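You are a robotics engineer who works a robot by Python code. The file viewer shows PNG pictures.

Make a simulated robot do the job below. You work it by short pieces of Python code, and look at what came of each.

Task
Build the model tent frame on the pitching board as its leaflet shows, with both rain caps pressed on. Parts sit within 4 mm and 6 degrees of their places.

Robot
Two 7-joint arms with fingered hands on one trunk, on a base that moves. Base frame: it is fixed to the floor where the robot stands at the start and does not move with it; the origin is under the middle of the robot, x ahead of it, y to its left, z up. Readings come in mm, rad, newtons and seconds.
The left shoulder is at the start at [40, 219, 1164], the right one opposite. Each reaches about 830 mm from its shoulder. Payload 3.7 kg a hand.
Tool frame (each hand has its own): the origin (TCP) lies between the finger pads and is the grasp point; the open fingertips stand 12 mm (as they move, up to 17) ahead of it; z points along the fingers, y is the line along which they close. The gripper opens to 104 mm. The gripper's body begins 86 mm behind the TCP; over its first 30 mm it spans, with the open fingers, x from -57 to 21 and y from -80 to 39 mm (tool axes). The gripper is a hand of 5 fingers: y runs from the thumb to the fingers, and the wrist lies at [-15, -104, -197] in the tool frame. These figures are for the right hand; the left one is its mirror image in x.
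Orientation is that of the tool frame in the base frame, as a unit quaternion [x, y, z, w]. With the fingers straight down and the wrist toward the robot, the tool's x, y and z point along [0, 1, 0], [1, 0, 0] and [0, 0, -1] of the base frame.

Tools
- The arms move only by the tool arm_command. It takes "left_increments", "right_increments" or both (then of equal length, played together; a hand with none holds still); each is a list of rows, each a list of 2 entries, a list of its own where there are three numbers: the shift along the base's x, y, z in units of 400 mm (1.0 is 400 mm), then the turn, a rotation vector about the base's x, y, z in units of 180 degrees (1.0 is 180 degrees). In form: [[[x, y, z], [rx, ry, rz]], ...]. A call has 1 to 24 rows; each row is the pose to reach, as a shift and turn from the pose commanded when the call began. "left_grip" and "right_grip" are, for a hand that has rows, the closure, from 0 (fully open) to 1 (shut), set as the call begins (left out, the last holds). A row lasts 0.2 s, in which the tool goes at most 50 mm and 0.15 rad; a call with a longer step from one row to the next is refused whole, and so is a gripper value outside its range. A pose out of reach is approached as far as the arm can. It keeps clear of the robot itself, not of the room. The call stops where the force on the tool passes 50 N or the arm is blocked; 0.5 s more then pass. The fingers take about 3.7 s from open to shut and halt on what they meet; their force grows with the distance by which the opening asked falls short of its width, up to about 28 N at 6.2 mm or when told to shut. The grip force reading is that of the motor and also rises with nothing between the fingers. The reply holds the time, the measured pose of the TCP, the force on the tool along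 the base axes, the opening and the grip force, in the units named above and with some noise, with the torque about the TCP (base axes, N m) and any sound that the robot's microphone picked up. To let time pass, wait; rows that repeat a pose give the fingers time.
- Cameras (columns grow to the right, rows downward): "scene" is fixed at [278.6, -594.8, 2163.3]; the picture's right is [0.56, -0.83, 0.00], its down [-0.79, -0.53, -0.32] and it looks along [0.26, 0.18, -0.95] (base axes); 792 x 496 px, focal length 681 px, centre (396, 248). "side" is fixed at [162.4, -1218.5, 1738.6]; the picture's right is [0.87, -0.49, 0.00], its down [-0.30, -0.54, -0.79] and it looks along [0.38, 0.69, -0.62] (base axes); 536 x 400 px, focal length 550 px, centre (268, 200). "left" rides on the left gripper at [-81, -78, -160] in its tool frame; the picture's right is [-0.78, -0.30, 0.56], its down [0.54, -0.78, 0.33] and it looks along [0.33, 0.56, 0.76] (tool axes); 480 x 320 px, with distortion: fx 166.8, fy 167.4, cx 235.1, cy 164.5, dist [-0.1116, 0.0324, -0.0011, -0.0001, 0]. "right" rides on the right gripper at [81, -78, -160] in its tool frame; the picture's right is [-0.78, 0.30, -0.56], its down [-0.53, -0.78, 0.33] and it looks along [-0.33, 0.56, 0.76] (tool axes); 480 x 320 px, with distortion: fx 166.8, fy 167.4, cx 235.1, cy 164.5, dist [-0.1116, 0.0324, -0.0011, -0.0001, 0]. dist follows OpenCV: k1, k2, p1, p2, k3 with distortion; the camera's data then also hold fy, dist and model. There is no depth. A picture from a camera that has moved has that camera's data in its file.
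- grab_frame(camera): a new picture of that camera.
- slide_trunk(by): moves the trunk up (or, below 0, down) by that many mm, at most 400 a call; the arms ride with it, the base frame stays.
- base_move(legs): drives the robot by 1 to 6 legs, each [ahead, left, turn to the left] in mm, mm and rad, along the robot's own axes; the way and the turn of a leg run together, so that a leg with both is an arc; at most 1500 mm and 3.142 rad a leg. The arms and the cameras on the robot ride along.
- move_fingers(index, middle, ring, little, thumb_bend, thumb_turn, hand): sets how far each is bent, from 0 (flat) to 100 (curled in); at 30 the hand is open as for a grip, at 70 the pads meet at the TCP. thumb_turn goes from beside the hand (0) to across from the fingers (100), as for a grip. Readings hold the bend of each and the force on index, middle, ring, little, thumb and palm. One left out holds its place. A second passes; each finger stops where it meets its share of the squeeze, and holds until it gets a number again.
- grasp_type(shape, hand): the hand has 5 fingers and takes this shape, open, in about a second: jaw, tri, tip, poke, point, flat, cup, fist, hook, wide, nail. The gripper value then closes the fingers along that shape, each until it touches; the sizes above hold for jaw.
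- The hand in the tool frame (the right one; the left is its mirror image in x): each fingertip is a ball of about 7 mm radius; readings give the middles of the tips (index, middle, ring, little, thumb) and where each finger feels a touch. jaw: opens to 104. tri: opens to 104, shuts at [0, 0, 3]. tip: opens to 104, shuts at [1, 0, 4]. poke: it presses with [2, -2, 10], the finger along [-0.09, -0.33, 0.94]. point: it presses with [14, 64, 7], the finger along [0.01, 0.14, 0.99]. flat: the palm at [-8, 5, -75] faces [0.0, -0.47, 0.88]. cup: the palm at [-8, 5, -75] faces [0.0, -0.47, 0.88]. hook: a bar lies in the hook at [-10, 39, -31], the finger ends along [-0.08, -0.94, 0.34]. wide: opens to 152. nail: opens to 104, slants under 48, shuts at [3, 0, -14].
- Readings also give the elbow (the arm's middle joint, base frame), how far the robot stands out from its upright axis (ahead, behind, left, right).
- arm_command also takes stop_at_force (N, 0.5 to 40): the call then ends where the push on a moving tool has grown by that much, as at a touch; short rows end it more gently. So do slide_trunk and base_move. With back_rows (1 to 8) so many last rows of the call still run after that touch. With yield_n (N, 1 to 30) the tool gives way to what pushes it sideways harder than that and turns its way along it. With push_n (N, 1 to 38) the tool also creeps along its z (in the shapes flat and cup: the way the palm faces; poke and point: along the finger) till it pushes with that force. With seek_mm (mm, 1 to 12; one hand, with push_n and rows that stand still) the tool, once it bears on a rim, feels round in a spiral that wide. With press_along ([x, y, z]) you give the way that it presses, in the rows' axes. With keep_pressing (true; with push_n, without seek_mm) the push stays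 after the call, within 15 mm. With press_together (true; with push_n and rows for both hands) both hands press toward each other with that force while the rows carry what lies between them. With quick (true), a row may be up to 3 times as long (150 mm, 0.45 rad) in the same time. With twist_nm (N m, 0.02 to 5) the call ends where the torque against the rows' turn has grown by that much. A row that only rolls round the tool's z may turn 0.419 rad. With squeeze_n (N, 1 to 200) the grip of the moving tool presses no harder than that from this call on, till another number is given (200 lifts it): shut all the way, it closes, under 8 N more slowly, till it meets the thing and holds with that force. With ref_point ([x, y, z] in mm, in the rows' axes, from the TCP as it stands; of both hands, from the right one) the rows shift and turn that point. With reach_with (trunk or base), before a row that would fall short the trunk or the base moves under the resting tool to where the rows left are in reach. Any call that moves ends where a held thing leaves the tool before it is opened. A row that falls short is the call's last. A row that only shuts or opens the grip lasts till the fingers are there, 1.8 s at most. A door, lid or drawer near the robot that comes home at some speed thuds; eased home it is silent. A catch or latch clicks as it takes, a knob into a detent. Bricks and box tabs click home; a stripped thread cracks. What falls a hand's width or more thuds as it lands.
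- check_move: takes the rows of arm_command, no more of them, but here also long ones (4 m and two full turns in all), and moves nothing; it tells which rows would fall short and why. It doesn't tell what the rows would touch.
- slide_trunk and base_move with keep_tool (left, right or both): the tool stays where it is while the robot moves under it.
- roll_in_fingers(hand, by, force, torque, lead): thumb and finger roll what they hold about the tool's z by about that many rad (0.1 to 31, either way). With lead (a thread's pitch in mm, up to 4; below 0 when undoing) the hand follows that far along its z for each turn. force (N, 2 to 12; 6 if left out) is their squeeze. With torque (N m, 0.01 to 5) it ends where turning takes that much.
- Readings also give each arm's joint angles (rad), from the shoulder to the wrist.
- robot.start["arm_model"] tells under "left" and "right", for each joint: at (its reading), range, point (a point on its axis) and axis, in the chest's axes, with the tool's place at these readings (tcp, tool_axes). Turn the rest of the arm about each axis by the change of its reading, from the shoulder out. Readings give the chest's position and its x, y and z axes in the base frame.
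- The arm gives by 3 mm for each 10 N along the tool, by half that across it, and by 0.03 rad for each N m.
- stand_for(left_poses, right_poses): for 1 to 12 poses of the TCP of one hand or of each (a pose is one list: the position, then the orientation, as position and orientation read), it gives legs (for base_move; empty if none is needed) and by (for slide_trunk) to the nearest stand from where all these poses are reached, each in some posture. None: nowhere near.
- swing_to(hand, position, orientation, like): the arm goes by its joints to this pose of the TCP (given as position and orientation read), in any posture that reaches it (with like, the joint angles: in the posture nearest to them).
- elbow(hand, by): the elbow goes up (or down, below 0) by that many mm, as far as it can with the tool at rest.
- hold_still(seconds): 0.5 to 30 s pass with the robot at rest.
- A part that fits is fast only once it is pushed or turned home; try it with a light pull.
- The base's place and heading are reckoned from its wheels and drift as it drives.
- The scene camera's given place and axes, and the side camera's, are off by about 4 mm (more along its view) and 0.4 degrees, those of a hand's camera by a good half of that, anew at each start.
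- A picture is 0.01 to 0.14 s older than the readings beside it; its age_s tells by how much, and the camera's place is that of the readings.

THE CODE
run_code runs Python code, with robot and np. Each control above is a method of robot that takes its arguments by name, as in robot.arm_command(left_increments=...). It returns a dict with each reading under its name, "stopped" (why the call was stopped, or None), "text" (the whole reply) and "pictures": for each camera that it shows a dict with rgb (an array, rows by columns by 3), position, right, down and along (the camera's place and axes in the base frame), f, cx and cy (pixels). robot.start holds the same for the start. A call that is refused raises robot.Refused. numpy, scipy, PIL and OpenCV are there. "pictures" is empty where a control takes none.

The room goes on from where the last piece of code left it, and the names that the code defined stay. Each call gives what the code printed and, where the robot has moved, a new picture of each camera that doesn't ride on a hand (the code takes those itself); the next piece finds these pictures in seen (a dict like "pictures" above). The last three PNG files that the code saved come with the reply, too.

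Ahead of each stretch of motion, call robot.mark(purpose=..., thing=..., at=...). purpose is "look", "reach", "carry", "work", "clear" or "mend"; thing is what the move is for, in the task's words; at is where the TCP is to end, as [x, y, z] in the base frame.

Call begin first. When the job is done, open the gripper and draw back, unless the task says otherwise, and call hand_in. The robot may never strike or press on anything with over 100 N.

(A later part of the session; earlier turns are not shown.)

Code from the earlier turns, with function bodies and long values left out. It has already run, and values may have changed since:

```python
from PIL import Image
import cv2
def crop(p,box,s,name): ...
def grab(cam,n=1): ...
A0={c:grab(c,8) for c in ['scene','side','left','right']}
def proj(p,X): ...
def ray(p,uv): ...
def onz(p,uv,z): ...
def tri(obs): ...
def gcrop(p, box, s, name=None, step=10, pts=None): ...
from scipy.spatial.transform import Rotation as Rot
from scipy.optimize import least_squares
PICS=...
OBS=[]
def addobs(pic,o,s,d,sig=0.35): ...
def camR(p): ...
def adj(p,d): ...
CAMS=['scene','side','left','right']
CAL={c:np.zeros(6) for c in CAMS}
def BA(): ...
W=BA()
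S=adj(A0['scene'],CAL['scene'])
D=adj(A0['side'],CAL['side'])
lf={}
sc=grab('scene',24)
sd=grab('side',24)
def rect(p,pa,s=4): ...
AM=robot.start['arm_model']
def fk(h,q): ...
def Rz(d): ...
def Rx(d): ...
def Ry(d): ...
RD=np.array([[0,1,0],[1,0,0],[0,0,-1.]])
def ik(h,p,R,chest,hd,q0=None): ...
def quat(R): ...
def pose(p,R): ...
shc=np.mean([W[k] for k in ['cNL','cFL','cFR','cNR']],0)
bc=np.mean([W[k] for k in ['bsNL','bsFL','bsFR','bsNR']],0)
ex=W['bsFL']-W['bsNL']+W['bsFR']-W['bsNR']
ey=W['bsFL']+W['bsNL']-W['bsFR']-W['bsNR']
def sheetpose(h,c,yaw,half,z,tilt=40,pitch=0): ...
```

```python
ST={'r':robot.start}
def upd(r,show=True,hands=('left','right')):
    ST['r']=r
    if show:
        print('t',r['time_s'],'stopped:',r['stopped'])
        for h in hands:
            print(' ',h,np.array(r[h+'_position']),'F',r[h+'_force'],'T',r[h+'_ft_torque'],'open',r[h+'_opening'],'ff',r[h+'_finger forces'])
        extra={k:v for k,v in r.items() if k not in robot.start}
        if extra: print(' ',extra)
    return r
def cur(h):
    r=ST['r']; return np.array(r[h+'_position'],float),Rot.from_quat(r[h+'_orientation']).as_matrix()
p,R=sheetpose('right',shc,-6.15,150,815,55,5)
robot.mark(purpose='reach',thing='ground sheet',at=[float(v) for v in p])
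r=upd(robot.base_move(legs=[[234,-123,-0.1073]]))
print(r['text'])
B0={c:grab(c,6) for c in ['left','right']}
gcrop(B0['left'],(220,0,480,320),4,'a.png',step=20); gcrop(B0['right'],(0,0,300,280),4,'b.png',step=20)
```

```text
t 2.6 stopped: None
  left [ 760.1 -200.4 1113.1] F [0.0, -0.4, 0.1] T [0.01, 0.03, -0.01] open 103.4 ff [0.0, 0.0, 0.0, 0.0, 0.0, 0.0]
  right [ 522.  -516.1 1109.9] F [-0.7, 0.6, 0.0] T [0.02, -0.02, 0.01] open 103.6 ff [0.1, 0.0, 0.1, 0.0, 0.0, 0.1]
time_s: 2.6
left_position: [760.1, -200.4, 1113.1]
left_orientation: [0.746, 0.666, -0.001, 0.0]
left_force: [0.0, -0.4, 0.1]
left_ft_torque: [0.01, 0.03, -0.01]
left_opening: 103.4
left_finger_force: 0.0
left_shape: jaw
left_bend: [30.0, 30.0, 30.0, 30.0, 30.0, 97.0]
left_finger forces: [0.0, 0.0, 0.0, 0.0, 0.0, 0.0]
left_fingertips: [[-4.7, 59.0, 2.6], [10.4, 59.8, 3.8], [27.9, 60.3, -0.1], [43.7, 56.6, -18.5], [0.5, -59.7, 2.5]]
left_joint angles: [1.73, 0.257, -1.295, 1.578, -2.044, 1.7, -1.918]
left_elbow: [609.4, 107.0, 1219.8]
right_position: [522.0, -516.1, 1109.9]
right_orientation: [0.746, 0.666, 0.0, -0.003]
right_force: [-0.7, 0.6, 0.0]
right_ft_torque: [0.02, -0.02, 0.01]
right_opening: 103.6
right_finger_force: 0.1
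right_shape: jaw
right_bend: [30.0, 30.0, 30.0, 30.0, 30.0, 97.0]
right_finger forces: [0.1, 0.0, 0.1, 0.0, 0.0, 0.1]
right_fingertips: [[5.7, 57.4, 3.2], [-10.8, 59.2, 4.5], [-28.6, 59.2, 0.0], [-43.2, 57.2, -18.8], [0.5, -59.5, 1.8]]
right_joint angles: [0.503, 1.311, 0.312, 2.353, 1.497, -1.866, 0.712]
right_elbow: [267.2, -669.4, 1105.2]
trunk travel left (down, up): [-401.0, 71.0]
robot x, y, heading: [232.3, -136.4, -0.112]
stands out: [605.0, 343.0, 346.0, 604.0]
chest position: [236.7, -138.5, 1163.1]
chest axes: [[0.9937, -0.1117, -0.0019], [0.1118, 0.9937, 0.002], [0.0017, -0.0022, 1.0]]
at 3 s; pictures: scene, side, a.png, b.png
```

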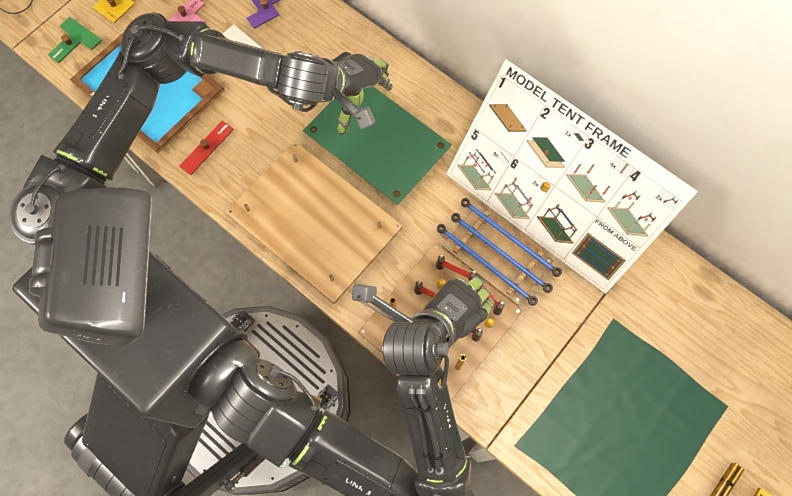

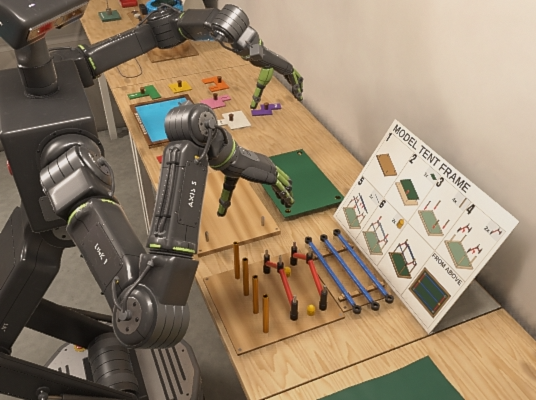

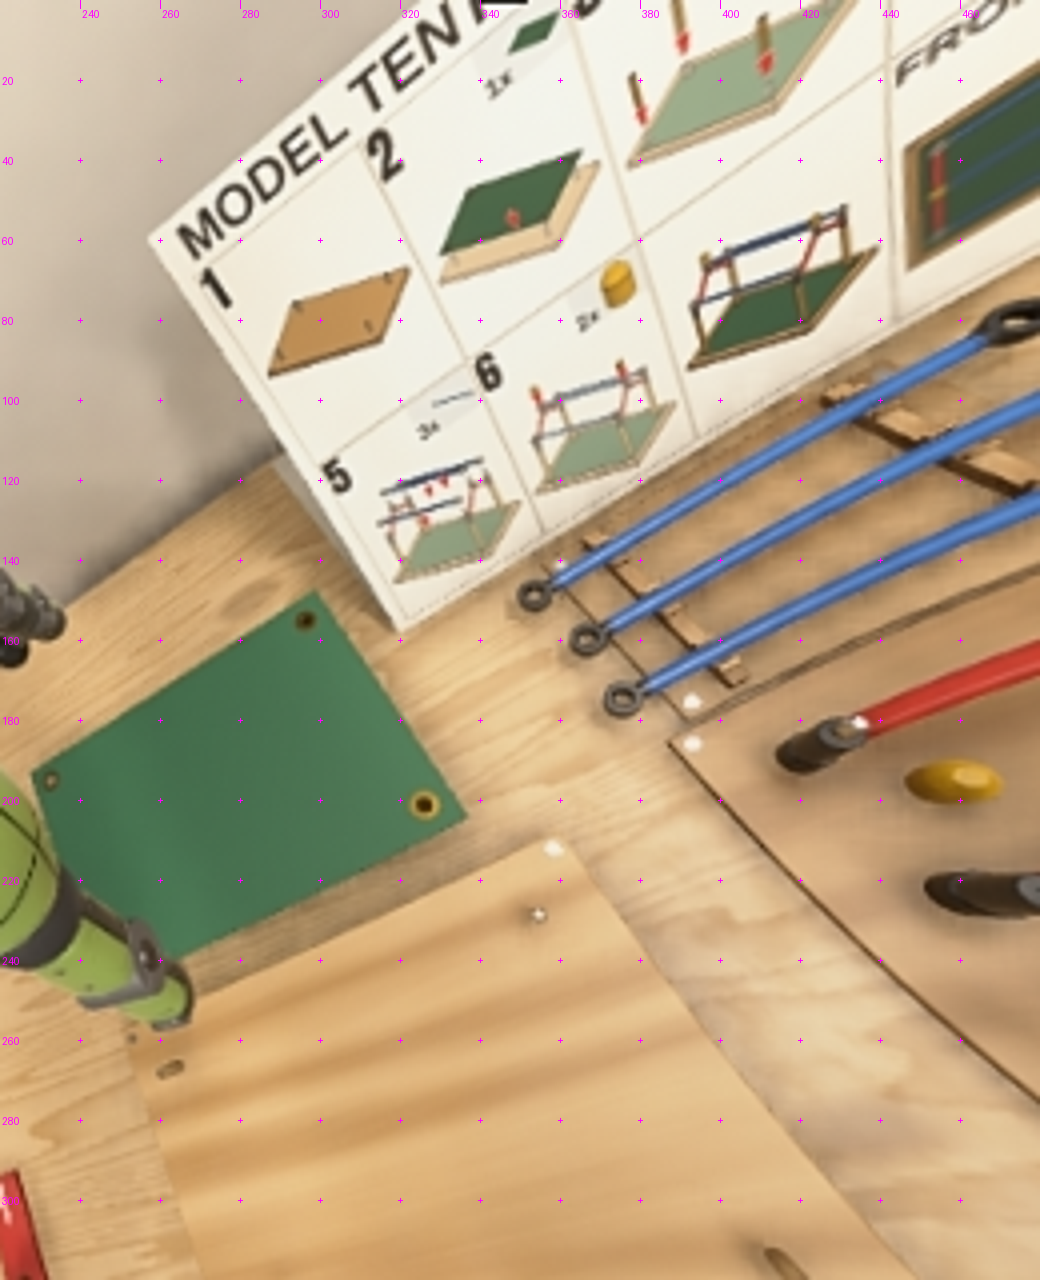

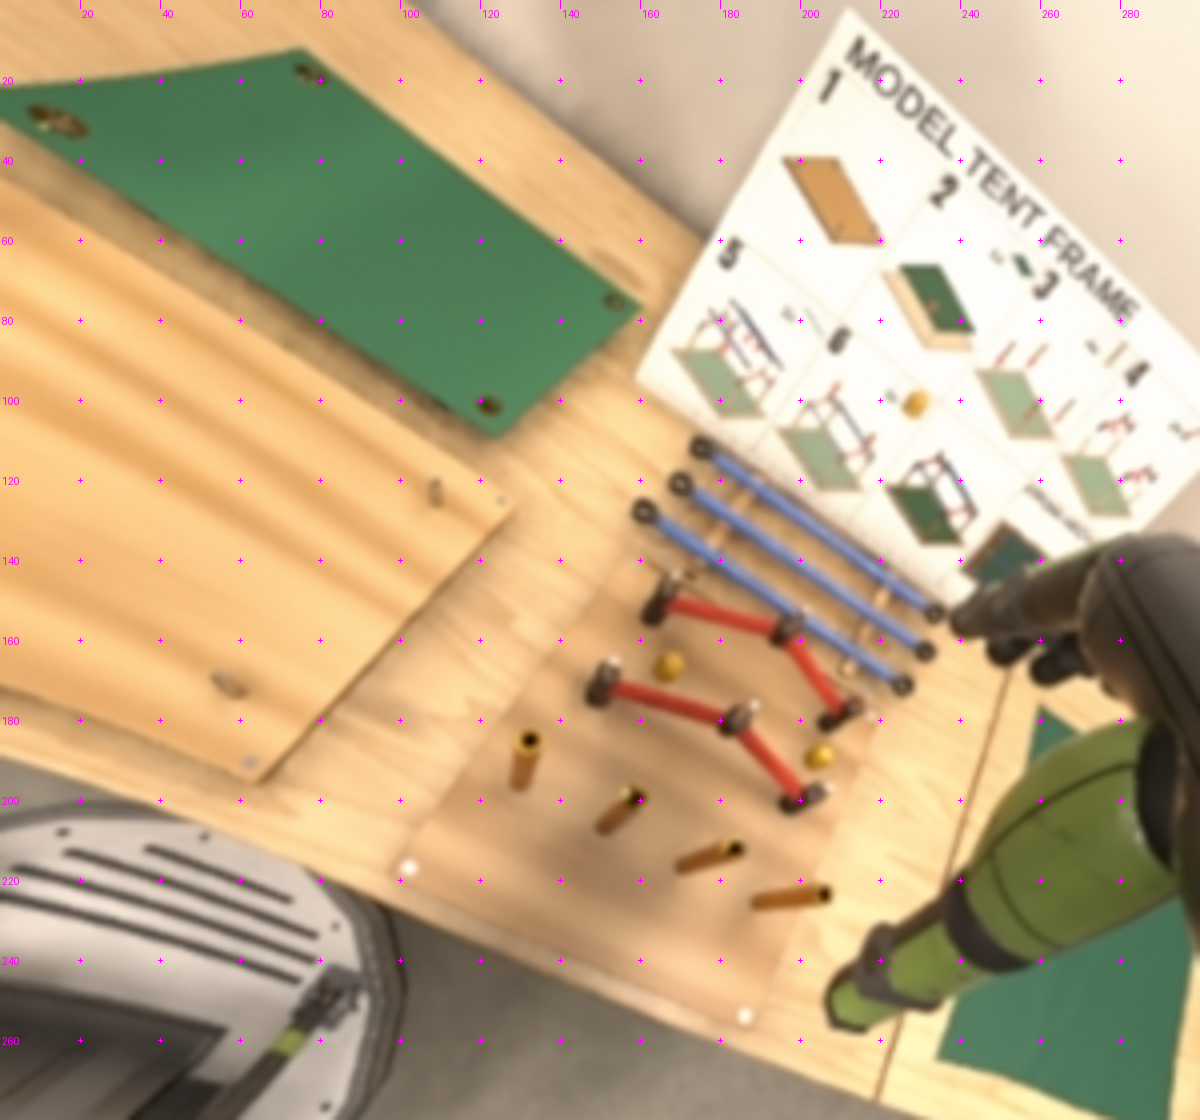

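```python
EP={k:0 for k in PICS}
PICS['left1']=('left',B0['left']);PICS['right1']=('right',B0['right']);EP['left1']=EP['right1']=1
addobs('left1',(220,0),4,dict(hFR=(305,620),hNR=(424,805),hFL=(50,780),cFR=(314,589),cNR=(468,817),cFL=(30,773),bsFR=(554,848),bsFL=(132,1038),ptFR=(539,914),tsFL=(693,743),rsNL=(692,702),e1L=(623,698),e2L=(587,638),e3L=(535,594),g2L=(860,722),lTL=(148,238),lBL=(399,633),ptFL=(162,1071),pbFL=(178,1067)))
addobs('right1',(0,0),4,dict(hNL=(58,121),hFL=(310,73),hFR=(615,301),hNR=(488,405),cFL=(303,47),cFR=(644,307),cNR=(497,440),bsFR=(501,501),bsNR=(249,762),pbFR=(437,502),ptFR=(434,482),pbNR=(238,691),ptNR=(218,677),tsNL=(409,867),tsNR=(745,1015),P1t=(529,740),P2t=(637,797),P3t=(735,849),P4t=(824,894),P1b=(521,783),P2b=(605,827),P3b=(683,867),P4b=(759,903),e1L=(644,511),e2L=(681,483),e3L=(701,446),e1R=(903,684),e2R=(925,650),e3R=(935,612),g1L=(614,663),g1M=(754,705),g1R=(826,788),g2L=(678,576),lTL=(848,5),lBL=(635,377),C1=(672,661),C2=(822,752)),0.45)
addobs('scene0',(435,50),5,dict(lTL=(353,43),lBL=(55,620))); addobs('side0',(325,110),5,dict(lTL=(350,45),lBL=(42,530)))
def epoch(p,e):
    R=Rot.from_rotvec([0,0,e[2]]).as_matrix(); c=np.array([230,-135,0.]); q=dict(p)
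    q['position']=R@(p['position']-c)+c+[e[0],e[1],0]
    for k in ['right','down','along']: q[k]=R@p[k]
    return q
CUR=[1]; ET={}
from scipy.sparse import lil_matrix
def BA(verbose=True):
    cnt={}
    for o in OBS: cnt[o[1]]=cnt.get(o[1],0)+1
    names=sorted(k for k in cnt if cnt[k]>1); idx={k:i for i,k in enumerate(names)}
    X0=[W[k] if k in W else tri([(PICS[o[0]][1],o[2]) for o in OBS if o[1]==k])[0] for k in names]
    sg={'scene':[3,3,6,.005,.005,.005],'side':[3,3,6,.005,.005,.005],'left':[1.7,1.7,3,.003,.003,.003],'right':[1.7,1.7,3,.003,.003,.003]}
    ne=CUR[0]; hp=[k for k in PICS if PICS[k][0] in('left','right')]; n0=24+3*ne+6*len(hp)
    G={pic:([idx[o[1]] for o in OBS if o[0]==pic and o[1] in idx],np.array([o[2] for o in OBS if o[0]==pic and o[1] in idx]),np.array([o[3] for o in OBS if o[0]==pic and o[1] in idx])) for pic in PICS}
    def un(x):
        d={c:x[6*i:6*i+6]*sg[c] for i,c in enumerate(CAMS)}
        e={i:x[24+3*i:27+3*i]*[4,4,.006] for i in range(ne)}; e[ne]=np.zeros(3)
        pn={k:x[24+3*ne+6*i:30+3*ne+6*i]*[.3,.3,.3,.0015,.0015,.0015] for i,k in enumerate(hp)}
        pp={k:epoch(adj(p,d[c]+pn.get(k,0)),e[EP[k]]) for k,(c,p) in PICS.items()}
        return d,e,pp
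    def f(x):
        d,e,pp=un(x); X=x[n0:].reshape(-1,3); r=[x[:n0]]
        for pic,(ii,uv,s) in G.items():
            if len(ii): r.append(((proj(pp[pic],X[ii])-uv)/s[:,None]).ravel())
        for grp in [['bsNL','bsFL','bsFR','bsNR'],['tsNL','tsFL','tsFR','tsNR'],['cNL','cFL','cFR','cNR'],['hNL','hFL','hFR','hNR'],['P1t','P2t','P3t','P4t'],['e1L','e2L','e3L','e1R','e2R','e3R'],['g1L','g2L','g1R','g2R'],['g1M','g2M']]:
            z=X[[idx[k] for k in grp],2]; r.append((z-z.mean())/0.2)
        return np.concatenate(r)
    s=least_squares(f,np.r_[np.zeros(n0),np.ravel(X0)],loss='soft_l1')
    d,e,pp=un(s.x); CAL.update(d); ET.update(e); X=s.x[n0:].reshape(-1,3); ST['pp']=pp
    if verbose:
        print('rms',np.sqrt(np.mean(s.fun**2))); print(s.x[:24].reshape(4,6),{k:v*[1,1,1000] for k,v in e.items()})
        for pic,(ii,uv,sg_) in G.items():
            if not len(ii): continue
            er=proj(pp[pic],X[ii])-uv
            print(pic,round(float(np.sqrt((er**2).mean())),2),[(names[i],a.round(1)) for i,a in zip(ii,er) if np.abs(a).max()>1])
    return dict(zip(names,X))
W=BA()
for k,v in W.items(): print(k,v,end='; ')
def cal(c,p): 
    q=adj(p,CAL[c]); return epoch(q,ET[0]) if c in('scene','side') else q
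def look(c,n=4): return cal(c,grab(c,n))
from scipy.spatial.transform import Slerp
from scipy.interpolate import PchipInterpolator
def mkpath(h,wps,n=None,vmax=42,wmax=0.13):
    p0,R0=cur(h); ps=[p0]+[np.array(w[0],float) for w in wps]; Rs=[R0]+[w[1] for w in wps]
    rs=Rot.from_matrix(Rs)
    seg=[max(np.linalg.norm(ps[i+1]-ps[i])/vmax,(rs[i+1]*rs[i].inv()).magnitude()/wmax,1e-3) for i in range(len(wps))]
    T=np.r_[0,np.cumsum(seg)]; fp=PchipInterpolator(T,ps); fr=Slerp(T,rs)
    tt=np.linspace(0,T[-1],400); pp=fp(tt); rr=fr(tt)
    ds=np.maximum(np.linalg.norm(np.diff(pp,axis=0),axis=1)/vmax,(rr[1:]*rr[:-1].inv()).magnitude()/wmax)+1e-9; s=np.r_[0,np.cumsum(ds)]
    if n is None: n=int(np.ceil(s[-1]+(1 if s[-1]>1 else 0)))
    w=np.ones(n)
    if n>2: w[0]=w[-1]=0.5
    t=np.clip(np.interp(np.cumsum(w)/w.sum()*s[-1],s,tt),0,T[-1])
    return [(fp(a),fr(a).as_matrix()) for a in t]
def rows(h,path):
    p0,R0=cur(h)
    return [[((p-p0)/400).tolist(),(Rot.from_matrix(R@R0.T).as_rotvec()/np.pi).tolist()] for p,R in path]
shc=np.mean([W[k] for k in ['cNL','cFL','cFR','cNR','hNL','hFL','hFR','hNR']],0); bc=np.mean([W[k] for k in ['bsNL','bsFL','bsFR','bsNR']],0)
def yawof(pre):
    ex=W[pre+'FL']-W[pre+'NL']+W[pre+'FR']-W[pre+'NR']; ey=W[pre+'FL']+W[pre+'NL']-W[pre+'FR']-W[pre+'NR']
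    return np.degrees(np.arctan2(ex[1],ex[0])),np.degrees(np.arctan2(-ey[0],ey[1])),np.linalg.norm(ex)/2,np.linalg.norm(ey)/2,np.mean([W[pre+k] for k in ['NL','FL','FR','NR']],0)
print()
for k in ['c','h','bs','pb','pt']: print(k,yawof(k))
for tilt in [45,55]:
  for h in ['left','right']:
    wp=[sheetpose(h,shc,-6.15,160,900,tilt,4),sheetpose(h,shc,-6.15,140,814,tilt,4),sheetpose(h,shc,-6.15,140,860,tilt,4),sheetpose(h,bc,-6.15,140,860,tilt,4),sheetpose(h,bc,-6.15,140,826,tilt,4)]
    print(tilt,h,robot.check_move(**{h+'_increments':rows(h,wp)})['text'])
```

```text
rms 0.45224415861548245
[[-0.34  0.04  0.57  0.73 -0.46 -0.32]
 [ 0.29 -0.2  -0.29 -0.4   0.17 -0.02]
 [-0.34 -0.12 -0.24  0.41 -0.1   0.1 ]
 [-0.04  0.38  0.44 -0.47  0.5  -0.45]] {0: array([ 0.57,  1.44, -2.66]), 1: array([0., 0., 0.])}
scene0 0.13 []
side0 0.17 []
left0 0.19 []
right0 0.27 []
left1 0.14 []
right1 0.24 []
C1 [ 640.39 -458.85  832.84]; C2 [ 626.87 -581.3   832.35]; P1b [ 535.72 -410.45  811.95]; P1t [ 536.46 -409.38  919.75]; P2b [ 529.77 -465.62  811.58]; P2t [ 530.4  -464.91  919.75]; P3b [ 523.76 -520.76  810.07]; P3t [ 524.31 -520.28  919.76]; P4b [ 517.53 -576.48  811.2 ]; P4t [ 518.08 -575.78  919.74]; bsFL [728.79 -23.26 818.68]; bsFR [ 696.87 -313.71  818.67]; bsNL [527.79  -0.86 818.68]; bsNR [ 495.51 -291.22  818.66]; cFL [948.57 -36.52 822.84]; cFR [ 918.8  -308.6   822.84]; cNL [765.45 -16.57 822.85]; cNR [ 735.02 -288.72  822.84]; e1L [ 740.02 -394.21  827.74]; e1R [ 711.83 -630.52  827.74]; e2L [ 777.77 -405.99  827.74]; e2R [ 751.67 -642.48  827.74]; e3L [ 817.52 -405.23  827.77]; e3R [ 791.46 -641.39  827.74]; g1L [ 604.4  -426.6   880.15]; g1M [ 596.63 -500.    928.96]; g1R [ 588.04 -574.44  880.1 ]; g2L [ 673.53 -434.66  880.14]; g2M [ 665.89 -508.01  928.92]; g2R [ 657.91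 -582.07  880.17]; hFL [928.64 -52.25 824.8 ]; hFR [ 902.76 -289.16  824.83]; hNL [780.25 -36.32 824.83]; hNR [ 754.41 -272.68  824.84]; lBL [ 859.01 -332.5   808.08]; lTL [1007.45 -348.5  1067.46]; pbFL [699.07 -46.53 818.66]; pbFR [ 673.1  -284.15  818.95]; pbNL [550.72 -30.64 819.15]; pbNR [ 525.26 -267.09  817.1 ]; ptFL [699.42 -47.1  844.28]; ptFR [ 673.11 -283.97  846.96]; ptNL [550.96 -31.27 846.71]; ptNR [ 524.43 -267.37  847.22]; rsNL [ 721.28 -422.34  809.95]; rsNR [ 701.76 -604.07  809.76]; tsFL [ 703.77 -405.85  811.64]; tsFR [ 680.54 -616.6   811.63]; tsNL [ 472.54 -379.61  811.64]; tsNR [ 449.05 -591.36  811.63]; 
c (np.float64(-6.196069080240652), np.float64(-6.311038854959366), np.float64(184.52681720856538), np.float64(273.7776015495327), array([ 841.96, -162.6 ,  822.84]))
h (np.float64(-6.232622912266655), np.float64(-6.236257994695519), np.float64(149.25363039726818), np.float64(238.04522469230227), array([ 841.52, -162.6 ,  824.82]))
bs (np.float64(-6.3669275200381135), np.float64(-6.3067284455542305), np.float64(202.4288942177088), np.float64(292.17262143405173), array([ 612.24, -157.26,  818.67]))
pb (np.float64(-6.347845944201525), np.float64(-6.191184335238662), np.float64(149.01120867821464), np.float64(238.42854395609953), array([ 612.04, -157.1 ,  818.46]))
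pt (np.float64(-6.2289166026738725), np.float64(-6.373931463723395), np.float64(149.45534506974397), np.float64(237.96154257757172), array([ 611.98, -157.43,  846.29]))
45 left every row is in reach
left fingertips at the last pose, as now bent (base frame): [[641.0, -18.0, 829.0], [625.0, -16.0, 826.0], [608.0, -11.0, 827.0], [593.0, 2.0, 842.0], [621.0, -98.0, 912.0]]
45 right every row is in reach
right fingertips at the last pose, as now bent (base frame): [[613.0, -296.0, 830.0], [597.0, -294.0, 827.0], [579.0, -295.0, 829.0], [562.0, -306.0, 843.0], [610.0, -213.0, 912.0]]
55 left every row is in reach
left fingertips at the last pose, as now bent (base frame): [[641.0, -18.0, 829.0], [625.0, -16.0, 826.0], [608.0, -11.0, 827.0], [594.0, 5.0, 839.0], [622.0, -83.0, 925.0]]
55 right every row is in reach
right fingertips at the last pose, as now bent (base frame): [[613.0, -296.0, 830.0], [596.0, -294.0, 827.0], [579.0, -296.0, 828.0], [562.0, -308.0, 840.0], [608.0, -229.0, 925.0]]
at 3 s; pictures: scene, side
```

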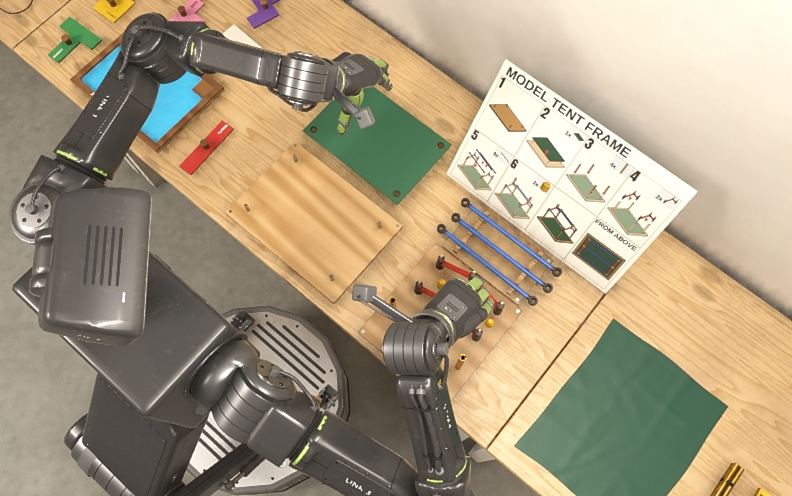

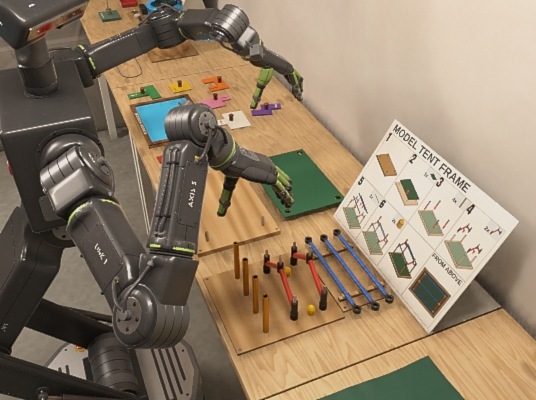

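```python
YAW=-6.28
U=Rz(YAW)@[1,0,0]; V=Rz(YAW)@[0,1,0]; Z=np.array([0,0,1.])
FT0={h:np.array(ST['r'][h+'_fingertips']) for h in ['left','right']}
def sheetpose(h,c,half,z,tilt=50,yaw=YAW):
    s=1 if h=='left' else -1
    R=Rz(yaw)@Rx(-s*tilt)@Rz(s*90)@RD
    ft=FT0[h]; a=R@(ft[0]-ft[2]); a/=np.linalg.norm(a); u=Rz(yaw)@[1,0,0]
    ax=np.cross(a,u); R=Rot.from_rotvec(ax/np.linalg.norm(ax)*np.arcsin(np.linalg.norm(ax))).as_matrix()@R
    P_=np.r_[c[:2],z]+Rz(yaw)@np.array([0,s*half,0])
    return P_-R@((ft[0]+ft[2])/2),R
def both(wl,wr,n=None,vmax=42,**kw):
    if n is None: n=max(len(mkpath('left',wl,vmax=vmax)),len(mkpath('right',wr,vmax=vmax)))
    return upd(robot.arm_command(left_increments=rows('left',mkpath('left',wl,n)),right_increments=rows('right',mkpath('right',wr,n)),**kw))
def tips(h):
    p,R=cur(h); return np.array(ST['r'][h+'_fingertips'])@R.T+p
ln=np.cross(lf['TR']-lf['TL'],lf['BL']-lf['TL']); ln/=np.linalg.norm(ln); ln*=np.sign(ln[2])
HP=np.array([[14,68,5],[-50,68,0],[0,-68,5],[24,41,-65],[-58,41,-65],[100,-78,-160],[-15,-104,-197]])
def leafclear(path): return [int((((HP@R.T+p)-lf['TL'])@ln).min()) for p,R in path]
wl=[sheetpose('left',shc-15*U,175,960),sheetpose('left',shc,156,860)]
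wr=[sheetpose('right',shc-25*U,175,960),sheetpose('right',shc,156,860)]
pr=mkpath('right',wr); pl=mkpath('left',wl,len(pr)); print(len(pr),leafclear(pr))
print(robot.check_move(left_increments=rows('left',pl),right_increments=rows('right',pr))['text'])
robot.mark(purpose='reach',thing='ground sheet',at=sheetpose('right',shc,143,817)[0].tolist())
r=both(wl,wr)
print(r['left_joint angles'],r['right_joint angles'],r['chest position'],r['robot x, y, heading'])
print(tips('left'),tips('right'),cur('left')[0]-wl[-1][0],cur('right')[0]-wr[-1][0])
B1={c:grab(c,6) for c in ['left','right']}
for c,nm in [('left','a.png'),('right','b.png')]:
    q=cal(c,B1[c]); ks=[k for k in W if (W[k]-q['position'])@q['along']>0.45*np.linalg.norm(W[k]-q['position'])]
    gcrop(B1[c],(0,0,480,320),3,nm,step=20,pts=proj(q,[W[k] for k in ks]))
```

```text
18 [350, 327, 304, 282, 262, 242, 223, 206, 189, 173, 157, 143, 129, 115, 100, 71, 45, 31]
every row is in reach
left fingertips at the last pose, as now bent (base frame): [[874.0, -8.0, 861.0], [857.0, -7.0, 859.0], [840.0, -3.0, 861.0], [825.0, 10.0, 875.0], [864.0, -82.0, 951.0]]
right fingertips at the last pose, as now bent (base frame): [[841.0, -319.0, 861.0], [825.0, -315.0, 859.0], [807.0, -315.0, 862.0], [790.0, -325.0, 875.0], [849.0, -244.0, 951.0]]
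t 7.4 stopped: None
  left [867.3 -43.7 905.4] F [0.2, -0.4, -0.1] T [-0.02, -0.01, 0.04] open 103.9 ff [0.0, 0.0, 0.1, 0.0, 0.0, 0.0]
  right [ 841.4 -284.3  907.5] F [0.6, -0.2, -1.0] T [0.06, 0.0, 0.0] open 103.6 ff [0.0, 0.1, 0.0, 0.1, 0.0, 0.1]
  {"left joints allow a turn about the tool's z of": [1.571, -0.524], "right joints allow a turn about the tool's z of": [0.524, -1.745]}
[1.311, 0.508, -1.196, 1.031, -1.714, 1.52, -1.016] [1.344, 0.354, -1.258, 1.005, 1.419, -1.487, 2.272] [237.8, -135.0, 1161.3] [232.2, -136.4, -0.112]
[[873.79  -7.86 858.67]
 [858.71  -7.9  856.99]
 [841.26  -4.18 858.77]
 [825.45   7.9  873.12]
 [864.96 -83.99 949.46]] [[ 840.47 -319.68  861.84]
 [ 824.35 -316.35  859.3 ]
 [ 806.18 -315.9   861.85]
 [ 788.87 -325.45  875.27]
 [ 849.52 -245.19  951.64]] [-1.27  1.39 -1.39] [-1.29  0.24  1.56]
at 7 s; pictures: scene, side, a.png, b.png
```

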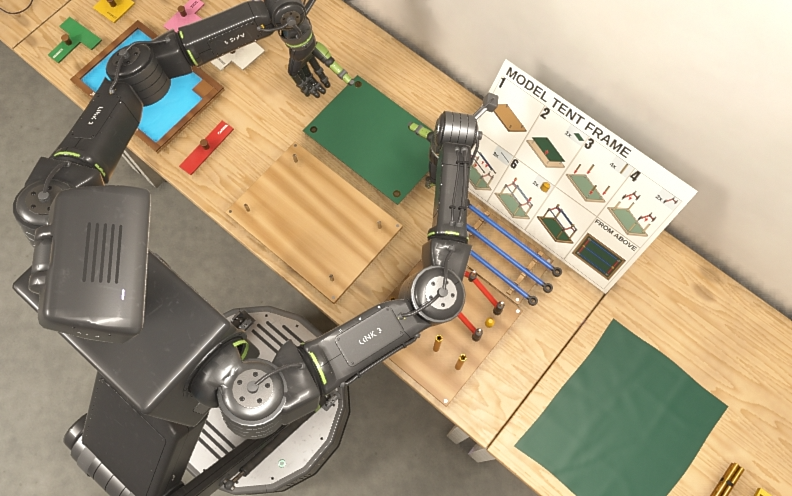

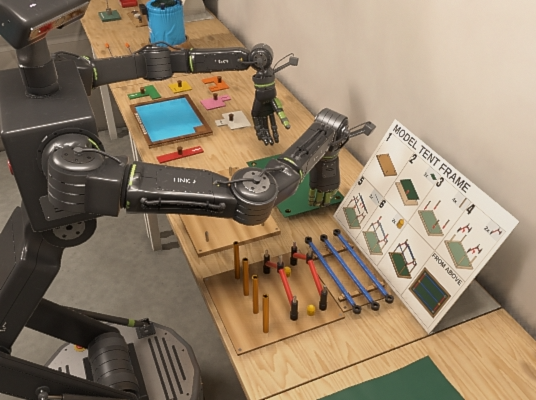

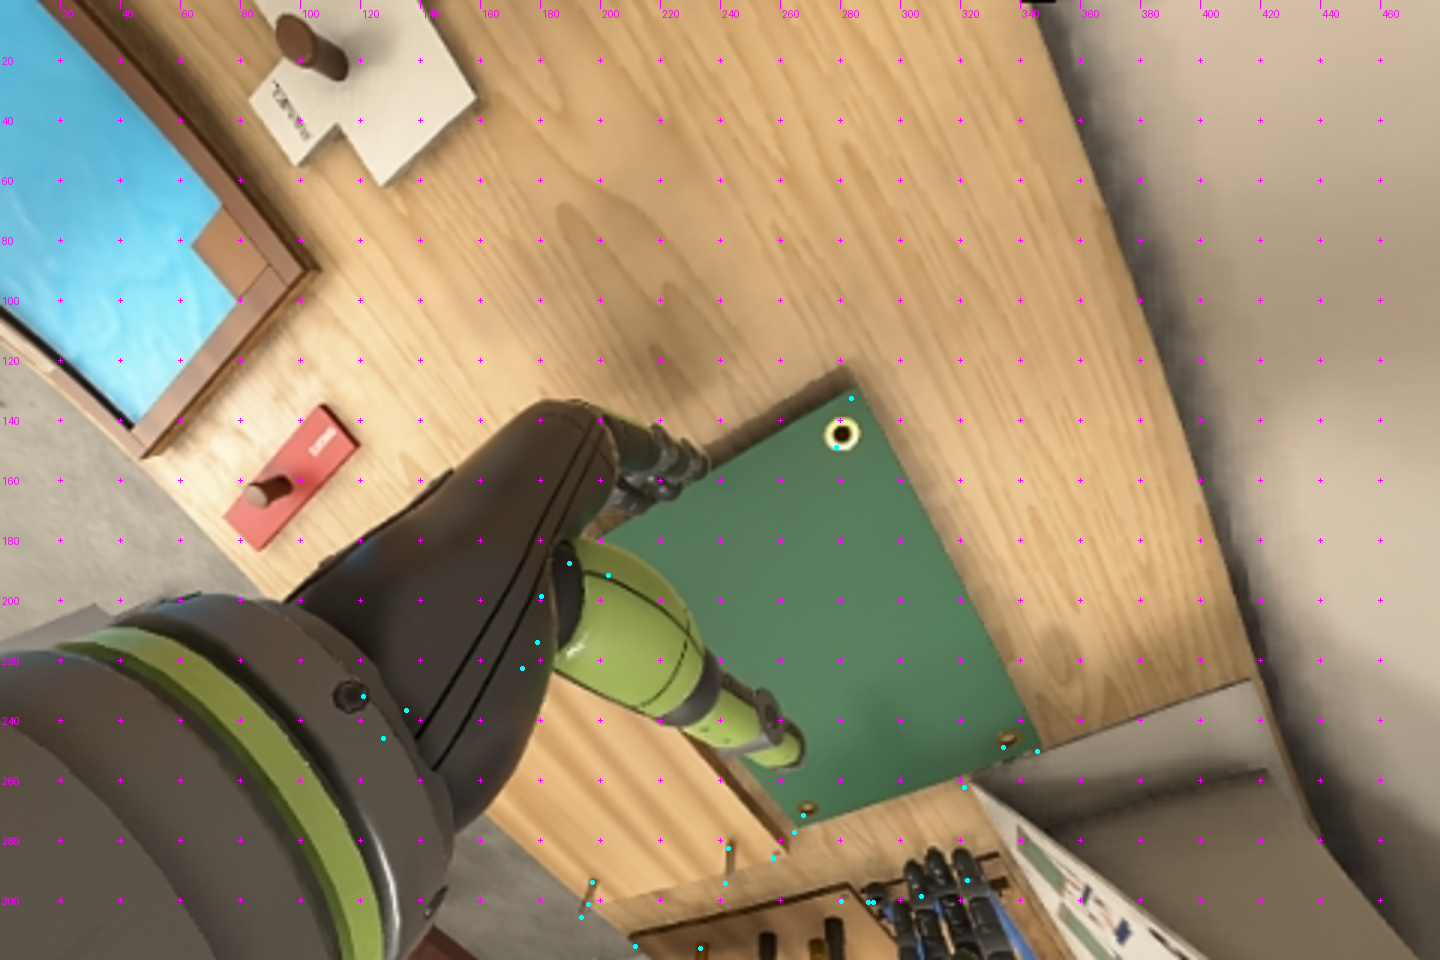

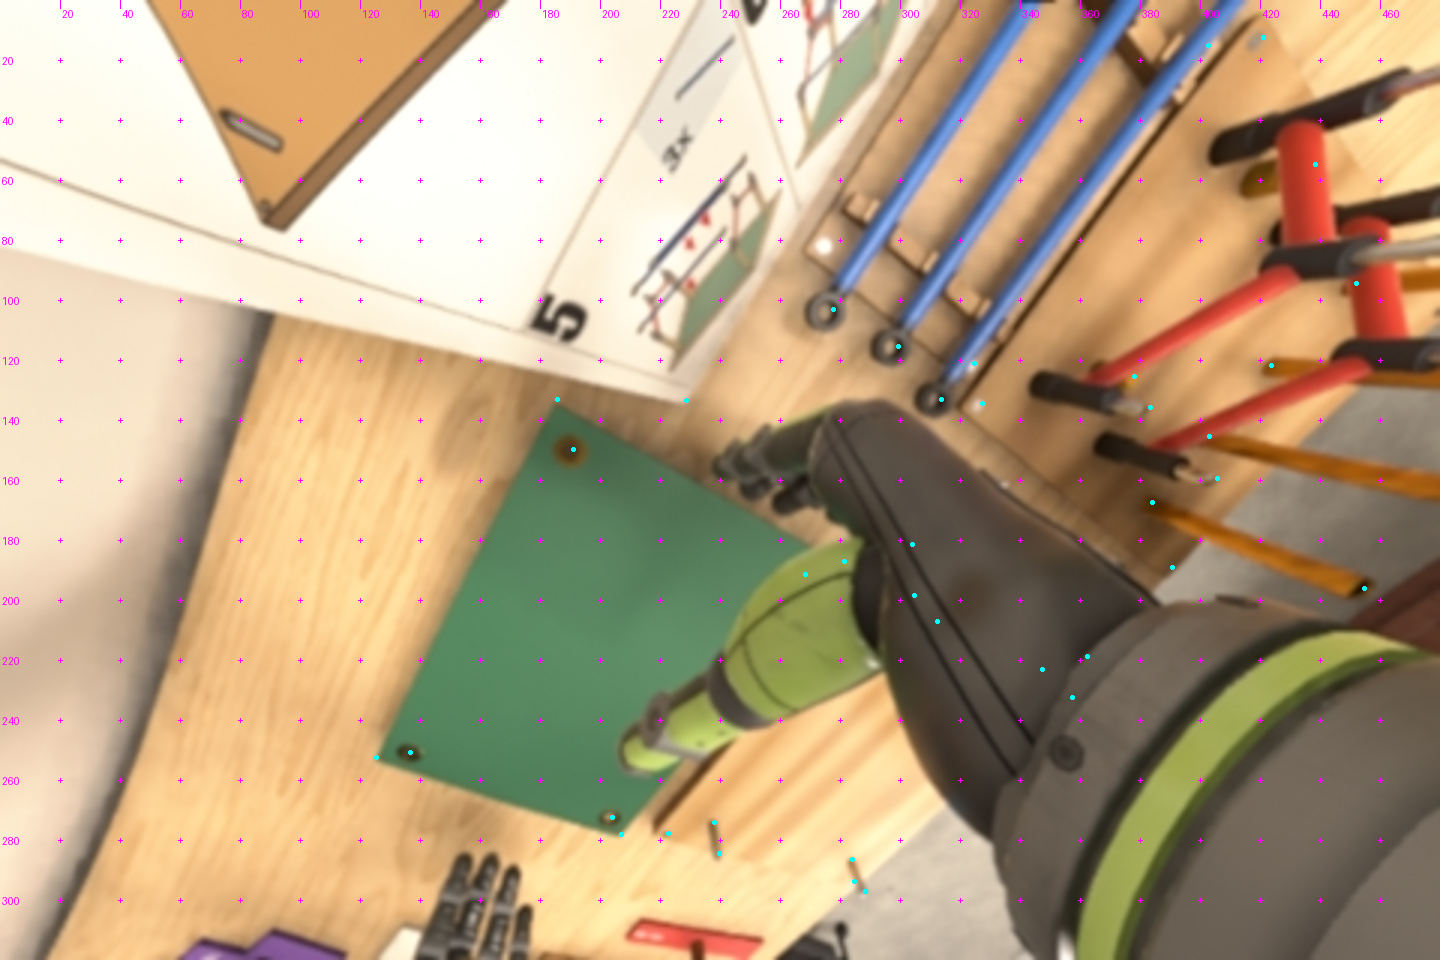

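```python
gcrop(B1['left'],(180,115,380,320),6,'a.png',step=20)
gcrop(B1['right'],(110,120,310,320),6,'b.png',step=20)
gcrop(B1['right'],(255,0,480,210),6,'c.png',step=20)
```

```text
at 7 s; pictures: a.png, b.png, c.png
```

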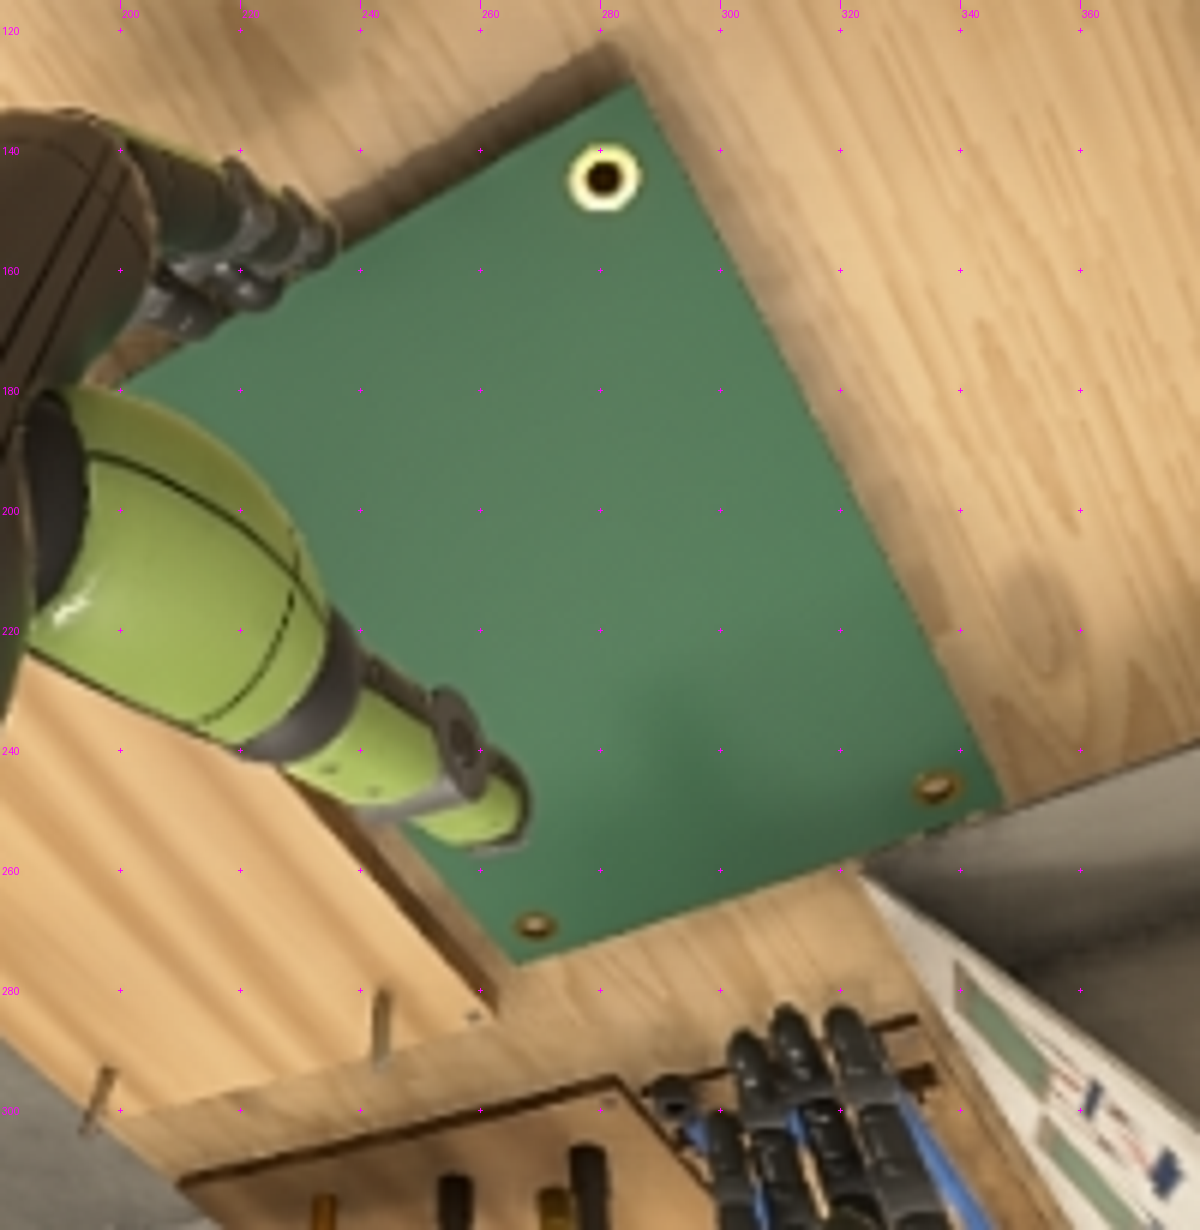

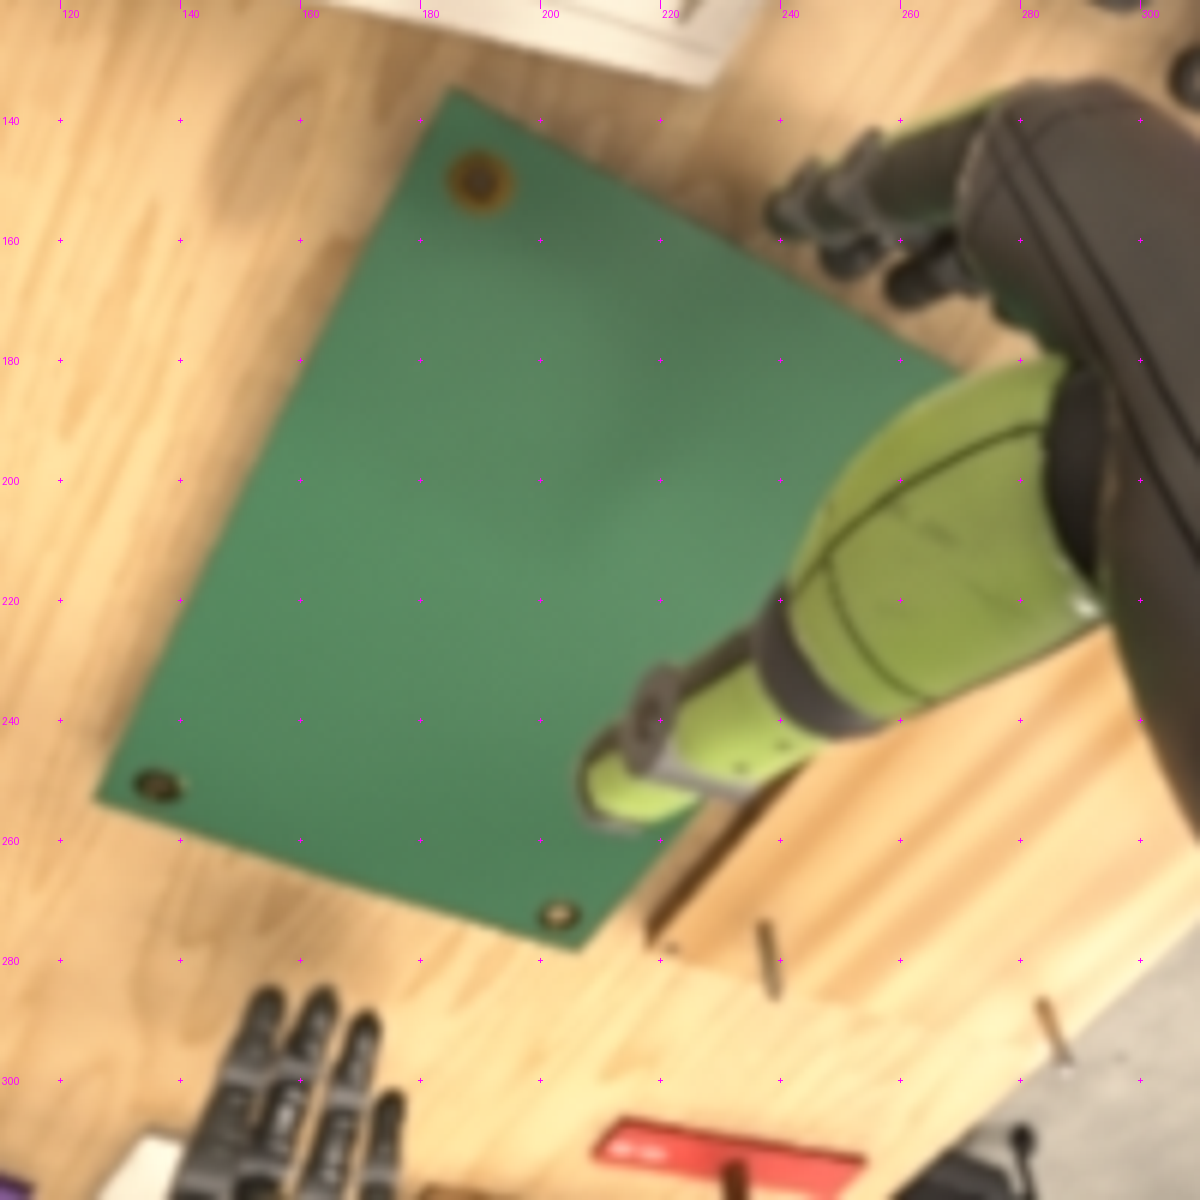

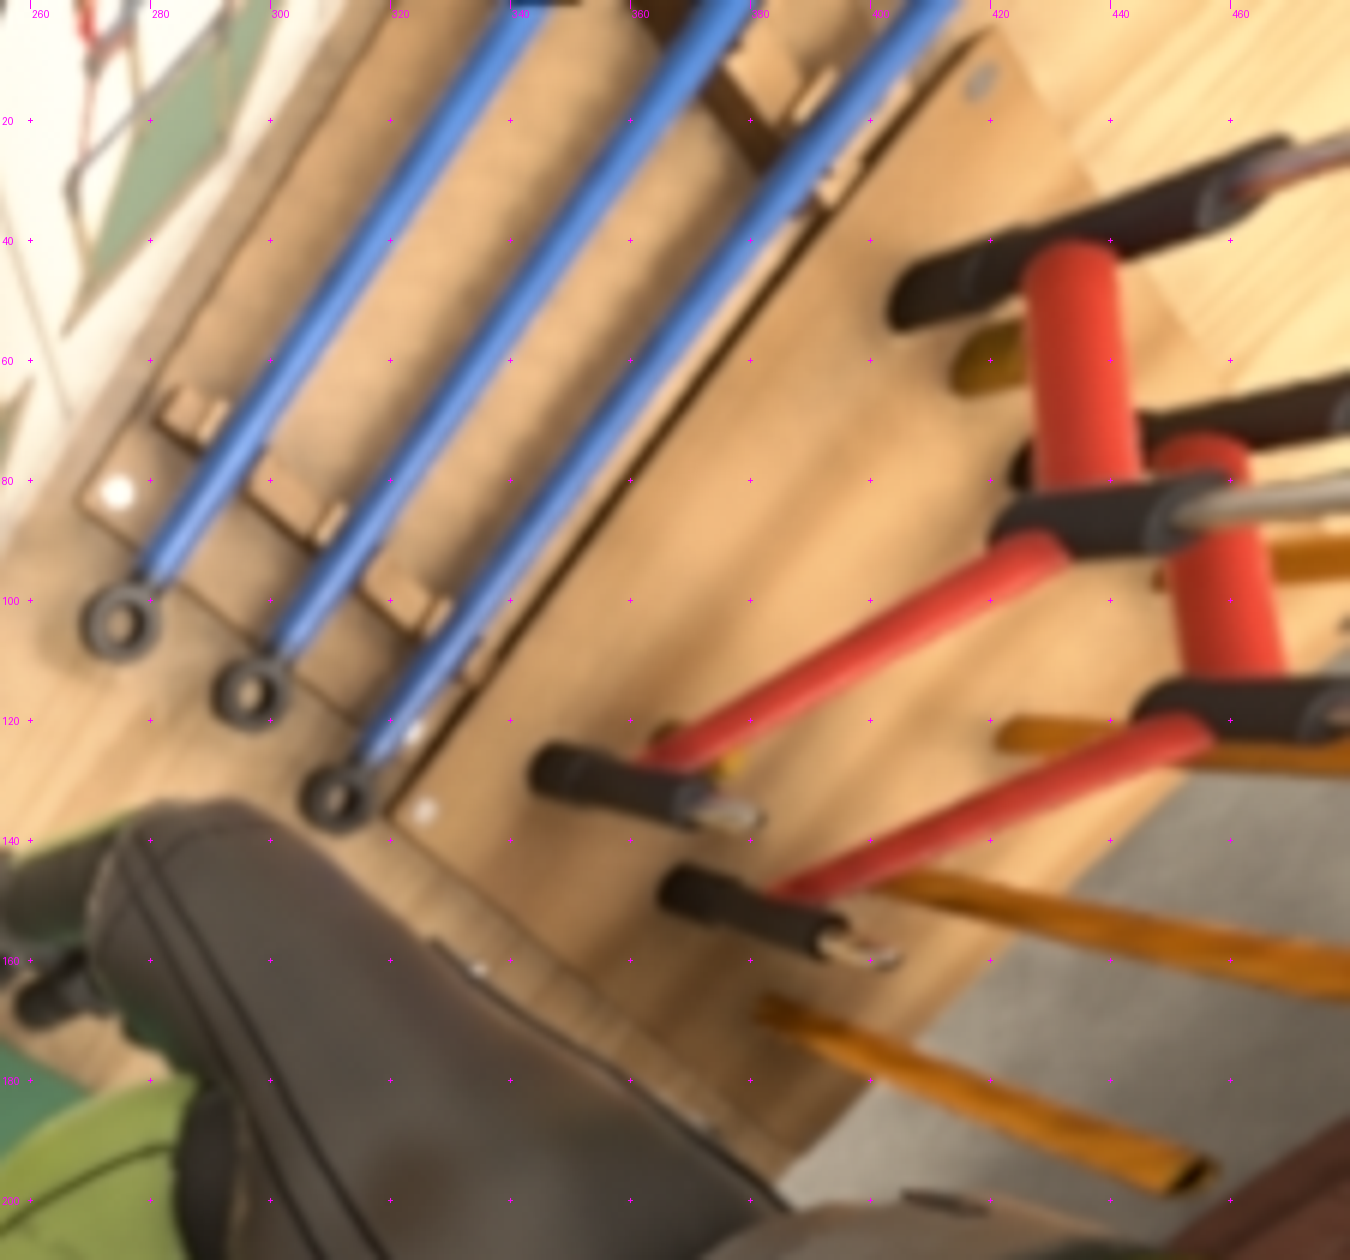

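```python
def addpic(name,c,p): PICS[name]=(c,p); EP[name]=CUR[0] if c in('left','right') else 0
addpic('left2','left',B1['left']); addpic('right2','right',B1['right'])
addobs('left2',(180,115),6,dict(hFL=(604,178),cFL=(635,81),hFR=(936,786),hNR=(535,925),cNR=(517,966),cFR=(1008,808),pbFR=(383,993),ptFR=(379,1065),pbNR=(108,1071),ptNR=(86,1133),bsFR=(473,1016),tsFL=(608,1101),lBL=(859,870)))
addobs('right2',(110,120),6,dict(hFR=(480,182),cFR=(451,84),hFL=(158,786),cFL=(91,801),hNL=(559,915),cNL=(580,953),bsFL=(671,947),pbFL=(765,925),ptFL=(774,997),pbNL=(1042,1001),ptNL=(1069,1070),lBL=(709,89)),0.4)
addobs('right2',(255,0),6,dict(e3L=(121,623),e2L=(254,692),e1L=(342,797),tsFL=(425,810),tsFR=(981,81),g2L=(760,818),g1L=(897,959),P1t=(1192,1173)),0.6)
W=BA()
for k in ['c','h','bs','pb','pt']: print(k,yawof(k))
for c,nm in [('left','a.png'),('right','b.png')]:
    q=cal(c,B1[c]); gcrop(B1[c],(180,115,380,320) if c=='left' else (110,120,310,320),6,nm,step=0,pts=proj(q,np.vstack([tips('left'),tips('right')])))
    p,R=cur(c); print(c,R.T@(B1[c]['position']-p), R.T@camR(B1[c]))
print(robot.grab_frame(camera='left')['pictures']['left']['position'],robot.grab_frame(camera='left')['pictures']['left']['position'],B1['left']['position'])
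```

```text
rms 0.5125465721301705
[[-0.05 -0.04 -0.01  0.95 -0.61 -0.26]
 [ 0.71  0.14 -0.87 -0.29  0.17  0.07]
 [-1.62  0.15  0.45  0.15 -0.3   0.11]
 [-0.77  0.07  0.66 -0.16  0.01 -0.17]] {0: array([-0.11,  1.8 , -2.48]), 1: array([0., 0., 0.])}
scene0 0.13 []
side0 0.17 []
left0 0.23 [('ptFL', array([-1. , -0.5]))]
right0 0.29 []
left1 0.16 []
right1 0.25 []
left2 0.28 [('cFR', array([-0.2, -1.1]))]
right2 0.28 []
c (np.float64(-6.230528545720211), np.float64(-6.3222529843407855), np.float64(185.31791423659118), np.float64(275.2133396020946), array([ 844.27, -159.7 ,  820.72]))
h (np.float64(-6.257349333070064), np.float64(-6.273232714991272), np.float64(149.90953534355228), np.float64(239.52242772739368), array([ 844.48, -159.11,  821.24]))
bs (np.float64(-6.340794337524837), np.float64(-6.324375670151507), np.float64(203.5391091967842), np.float64(293.8828995447314), array([ 613.79, -153.99,  815.49]))
pb (np.float64(-6.261613160781763), np.float64(-6.192610005298645), np.float64(149.97239227419553), np.float64(239.82762740278616), array([ 613.62, -153.84,  815.35]))
pt (np.float64(-6.211541544794662), np.float64(-6.297410685648327), np.float64(150.3705168769536), np.float64(238.7943738471498), array([ 613.37, -154.4 ,  843.99]))
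left [ -80.09  -79.12 -160.16] [[-0.78  0.53  0.33]
 [-0.3  -0.78  0.56]
 [ 0.56  0.33  0.76]]
right [  80.95  -77.18 -158.79] [[-0.77 -0.54 -0.34]
 [ 0.3  -0.78  0.56]
 [-0.56  0.33  0.76]]
[ 945.8   26.1 1070.6] [ 945.8   26.1 1070.6] [ 945.8   26.1 1070.6]
at 7 s; pictures: a.png, b.png
```

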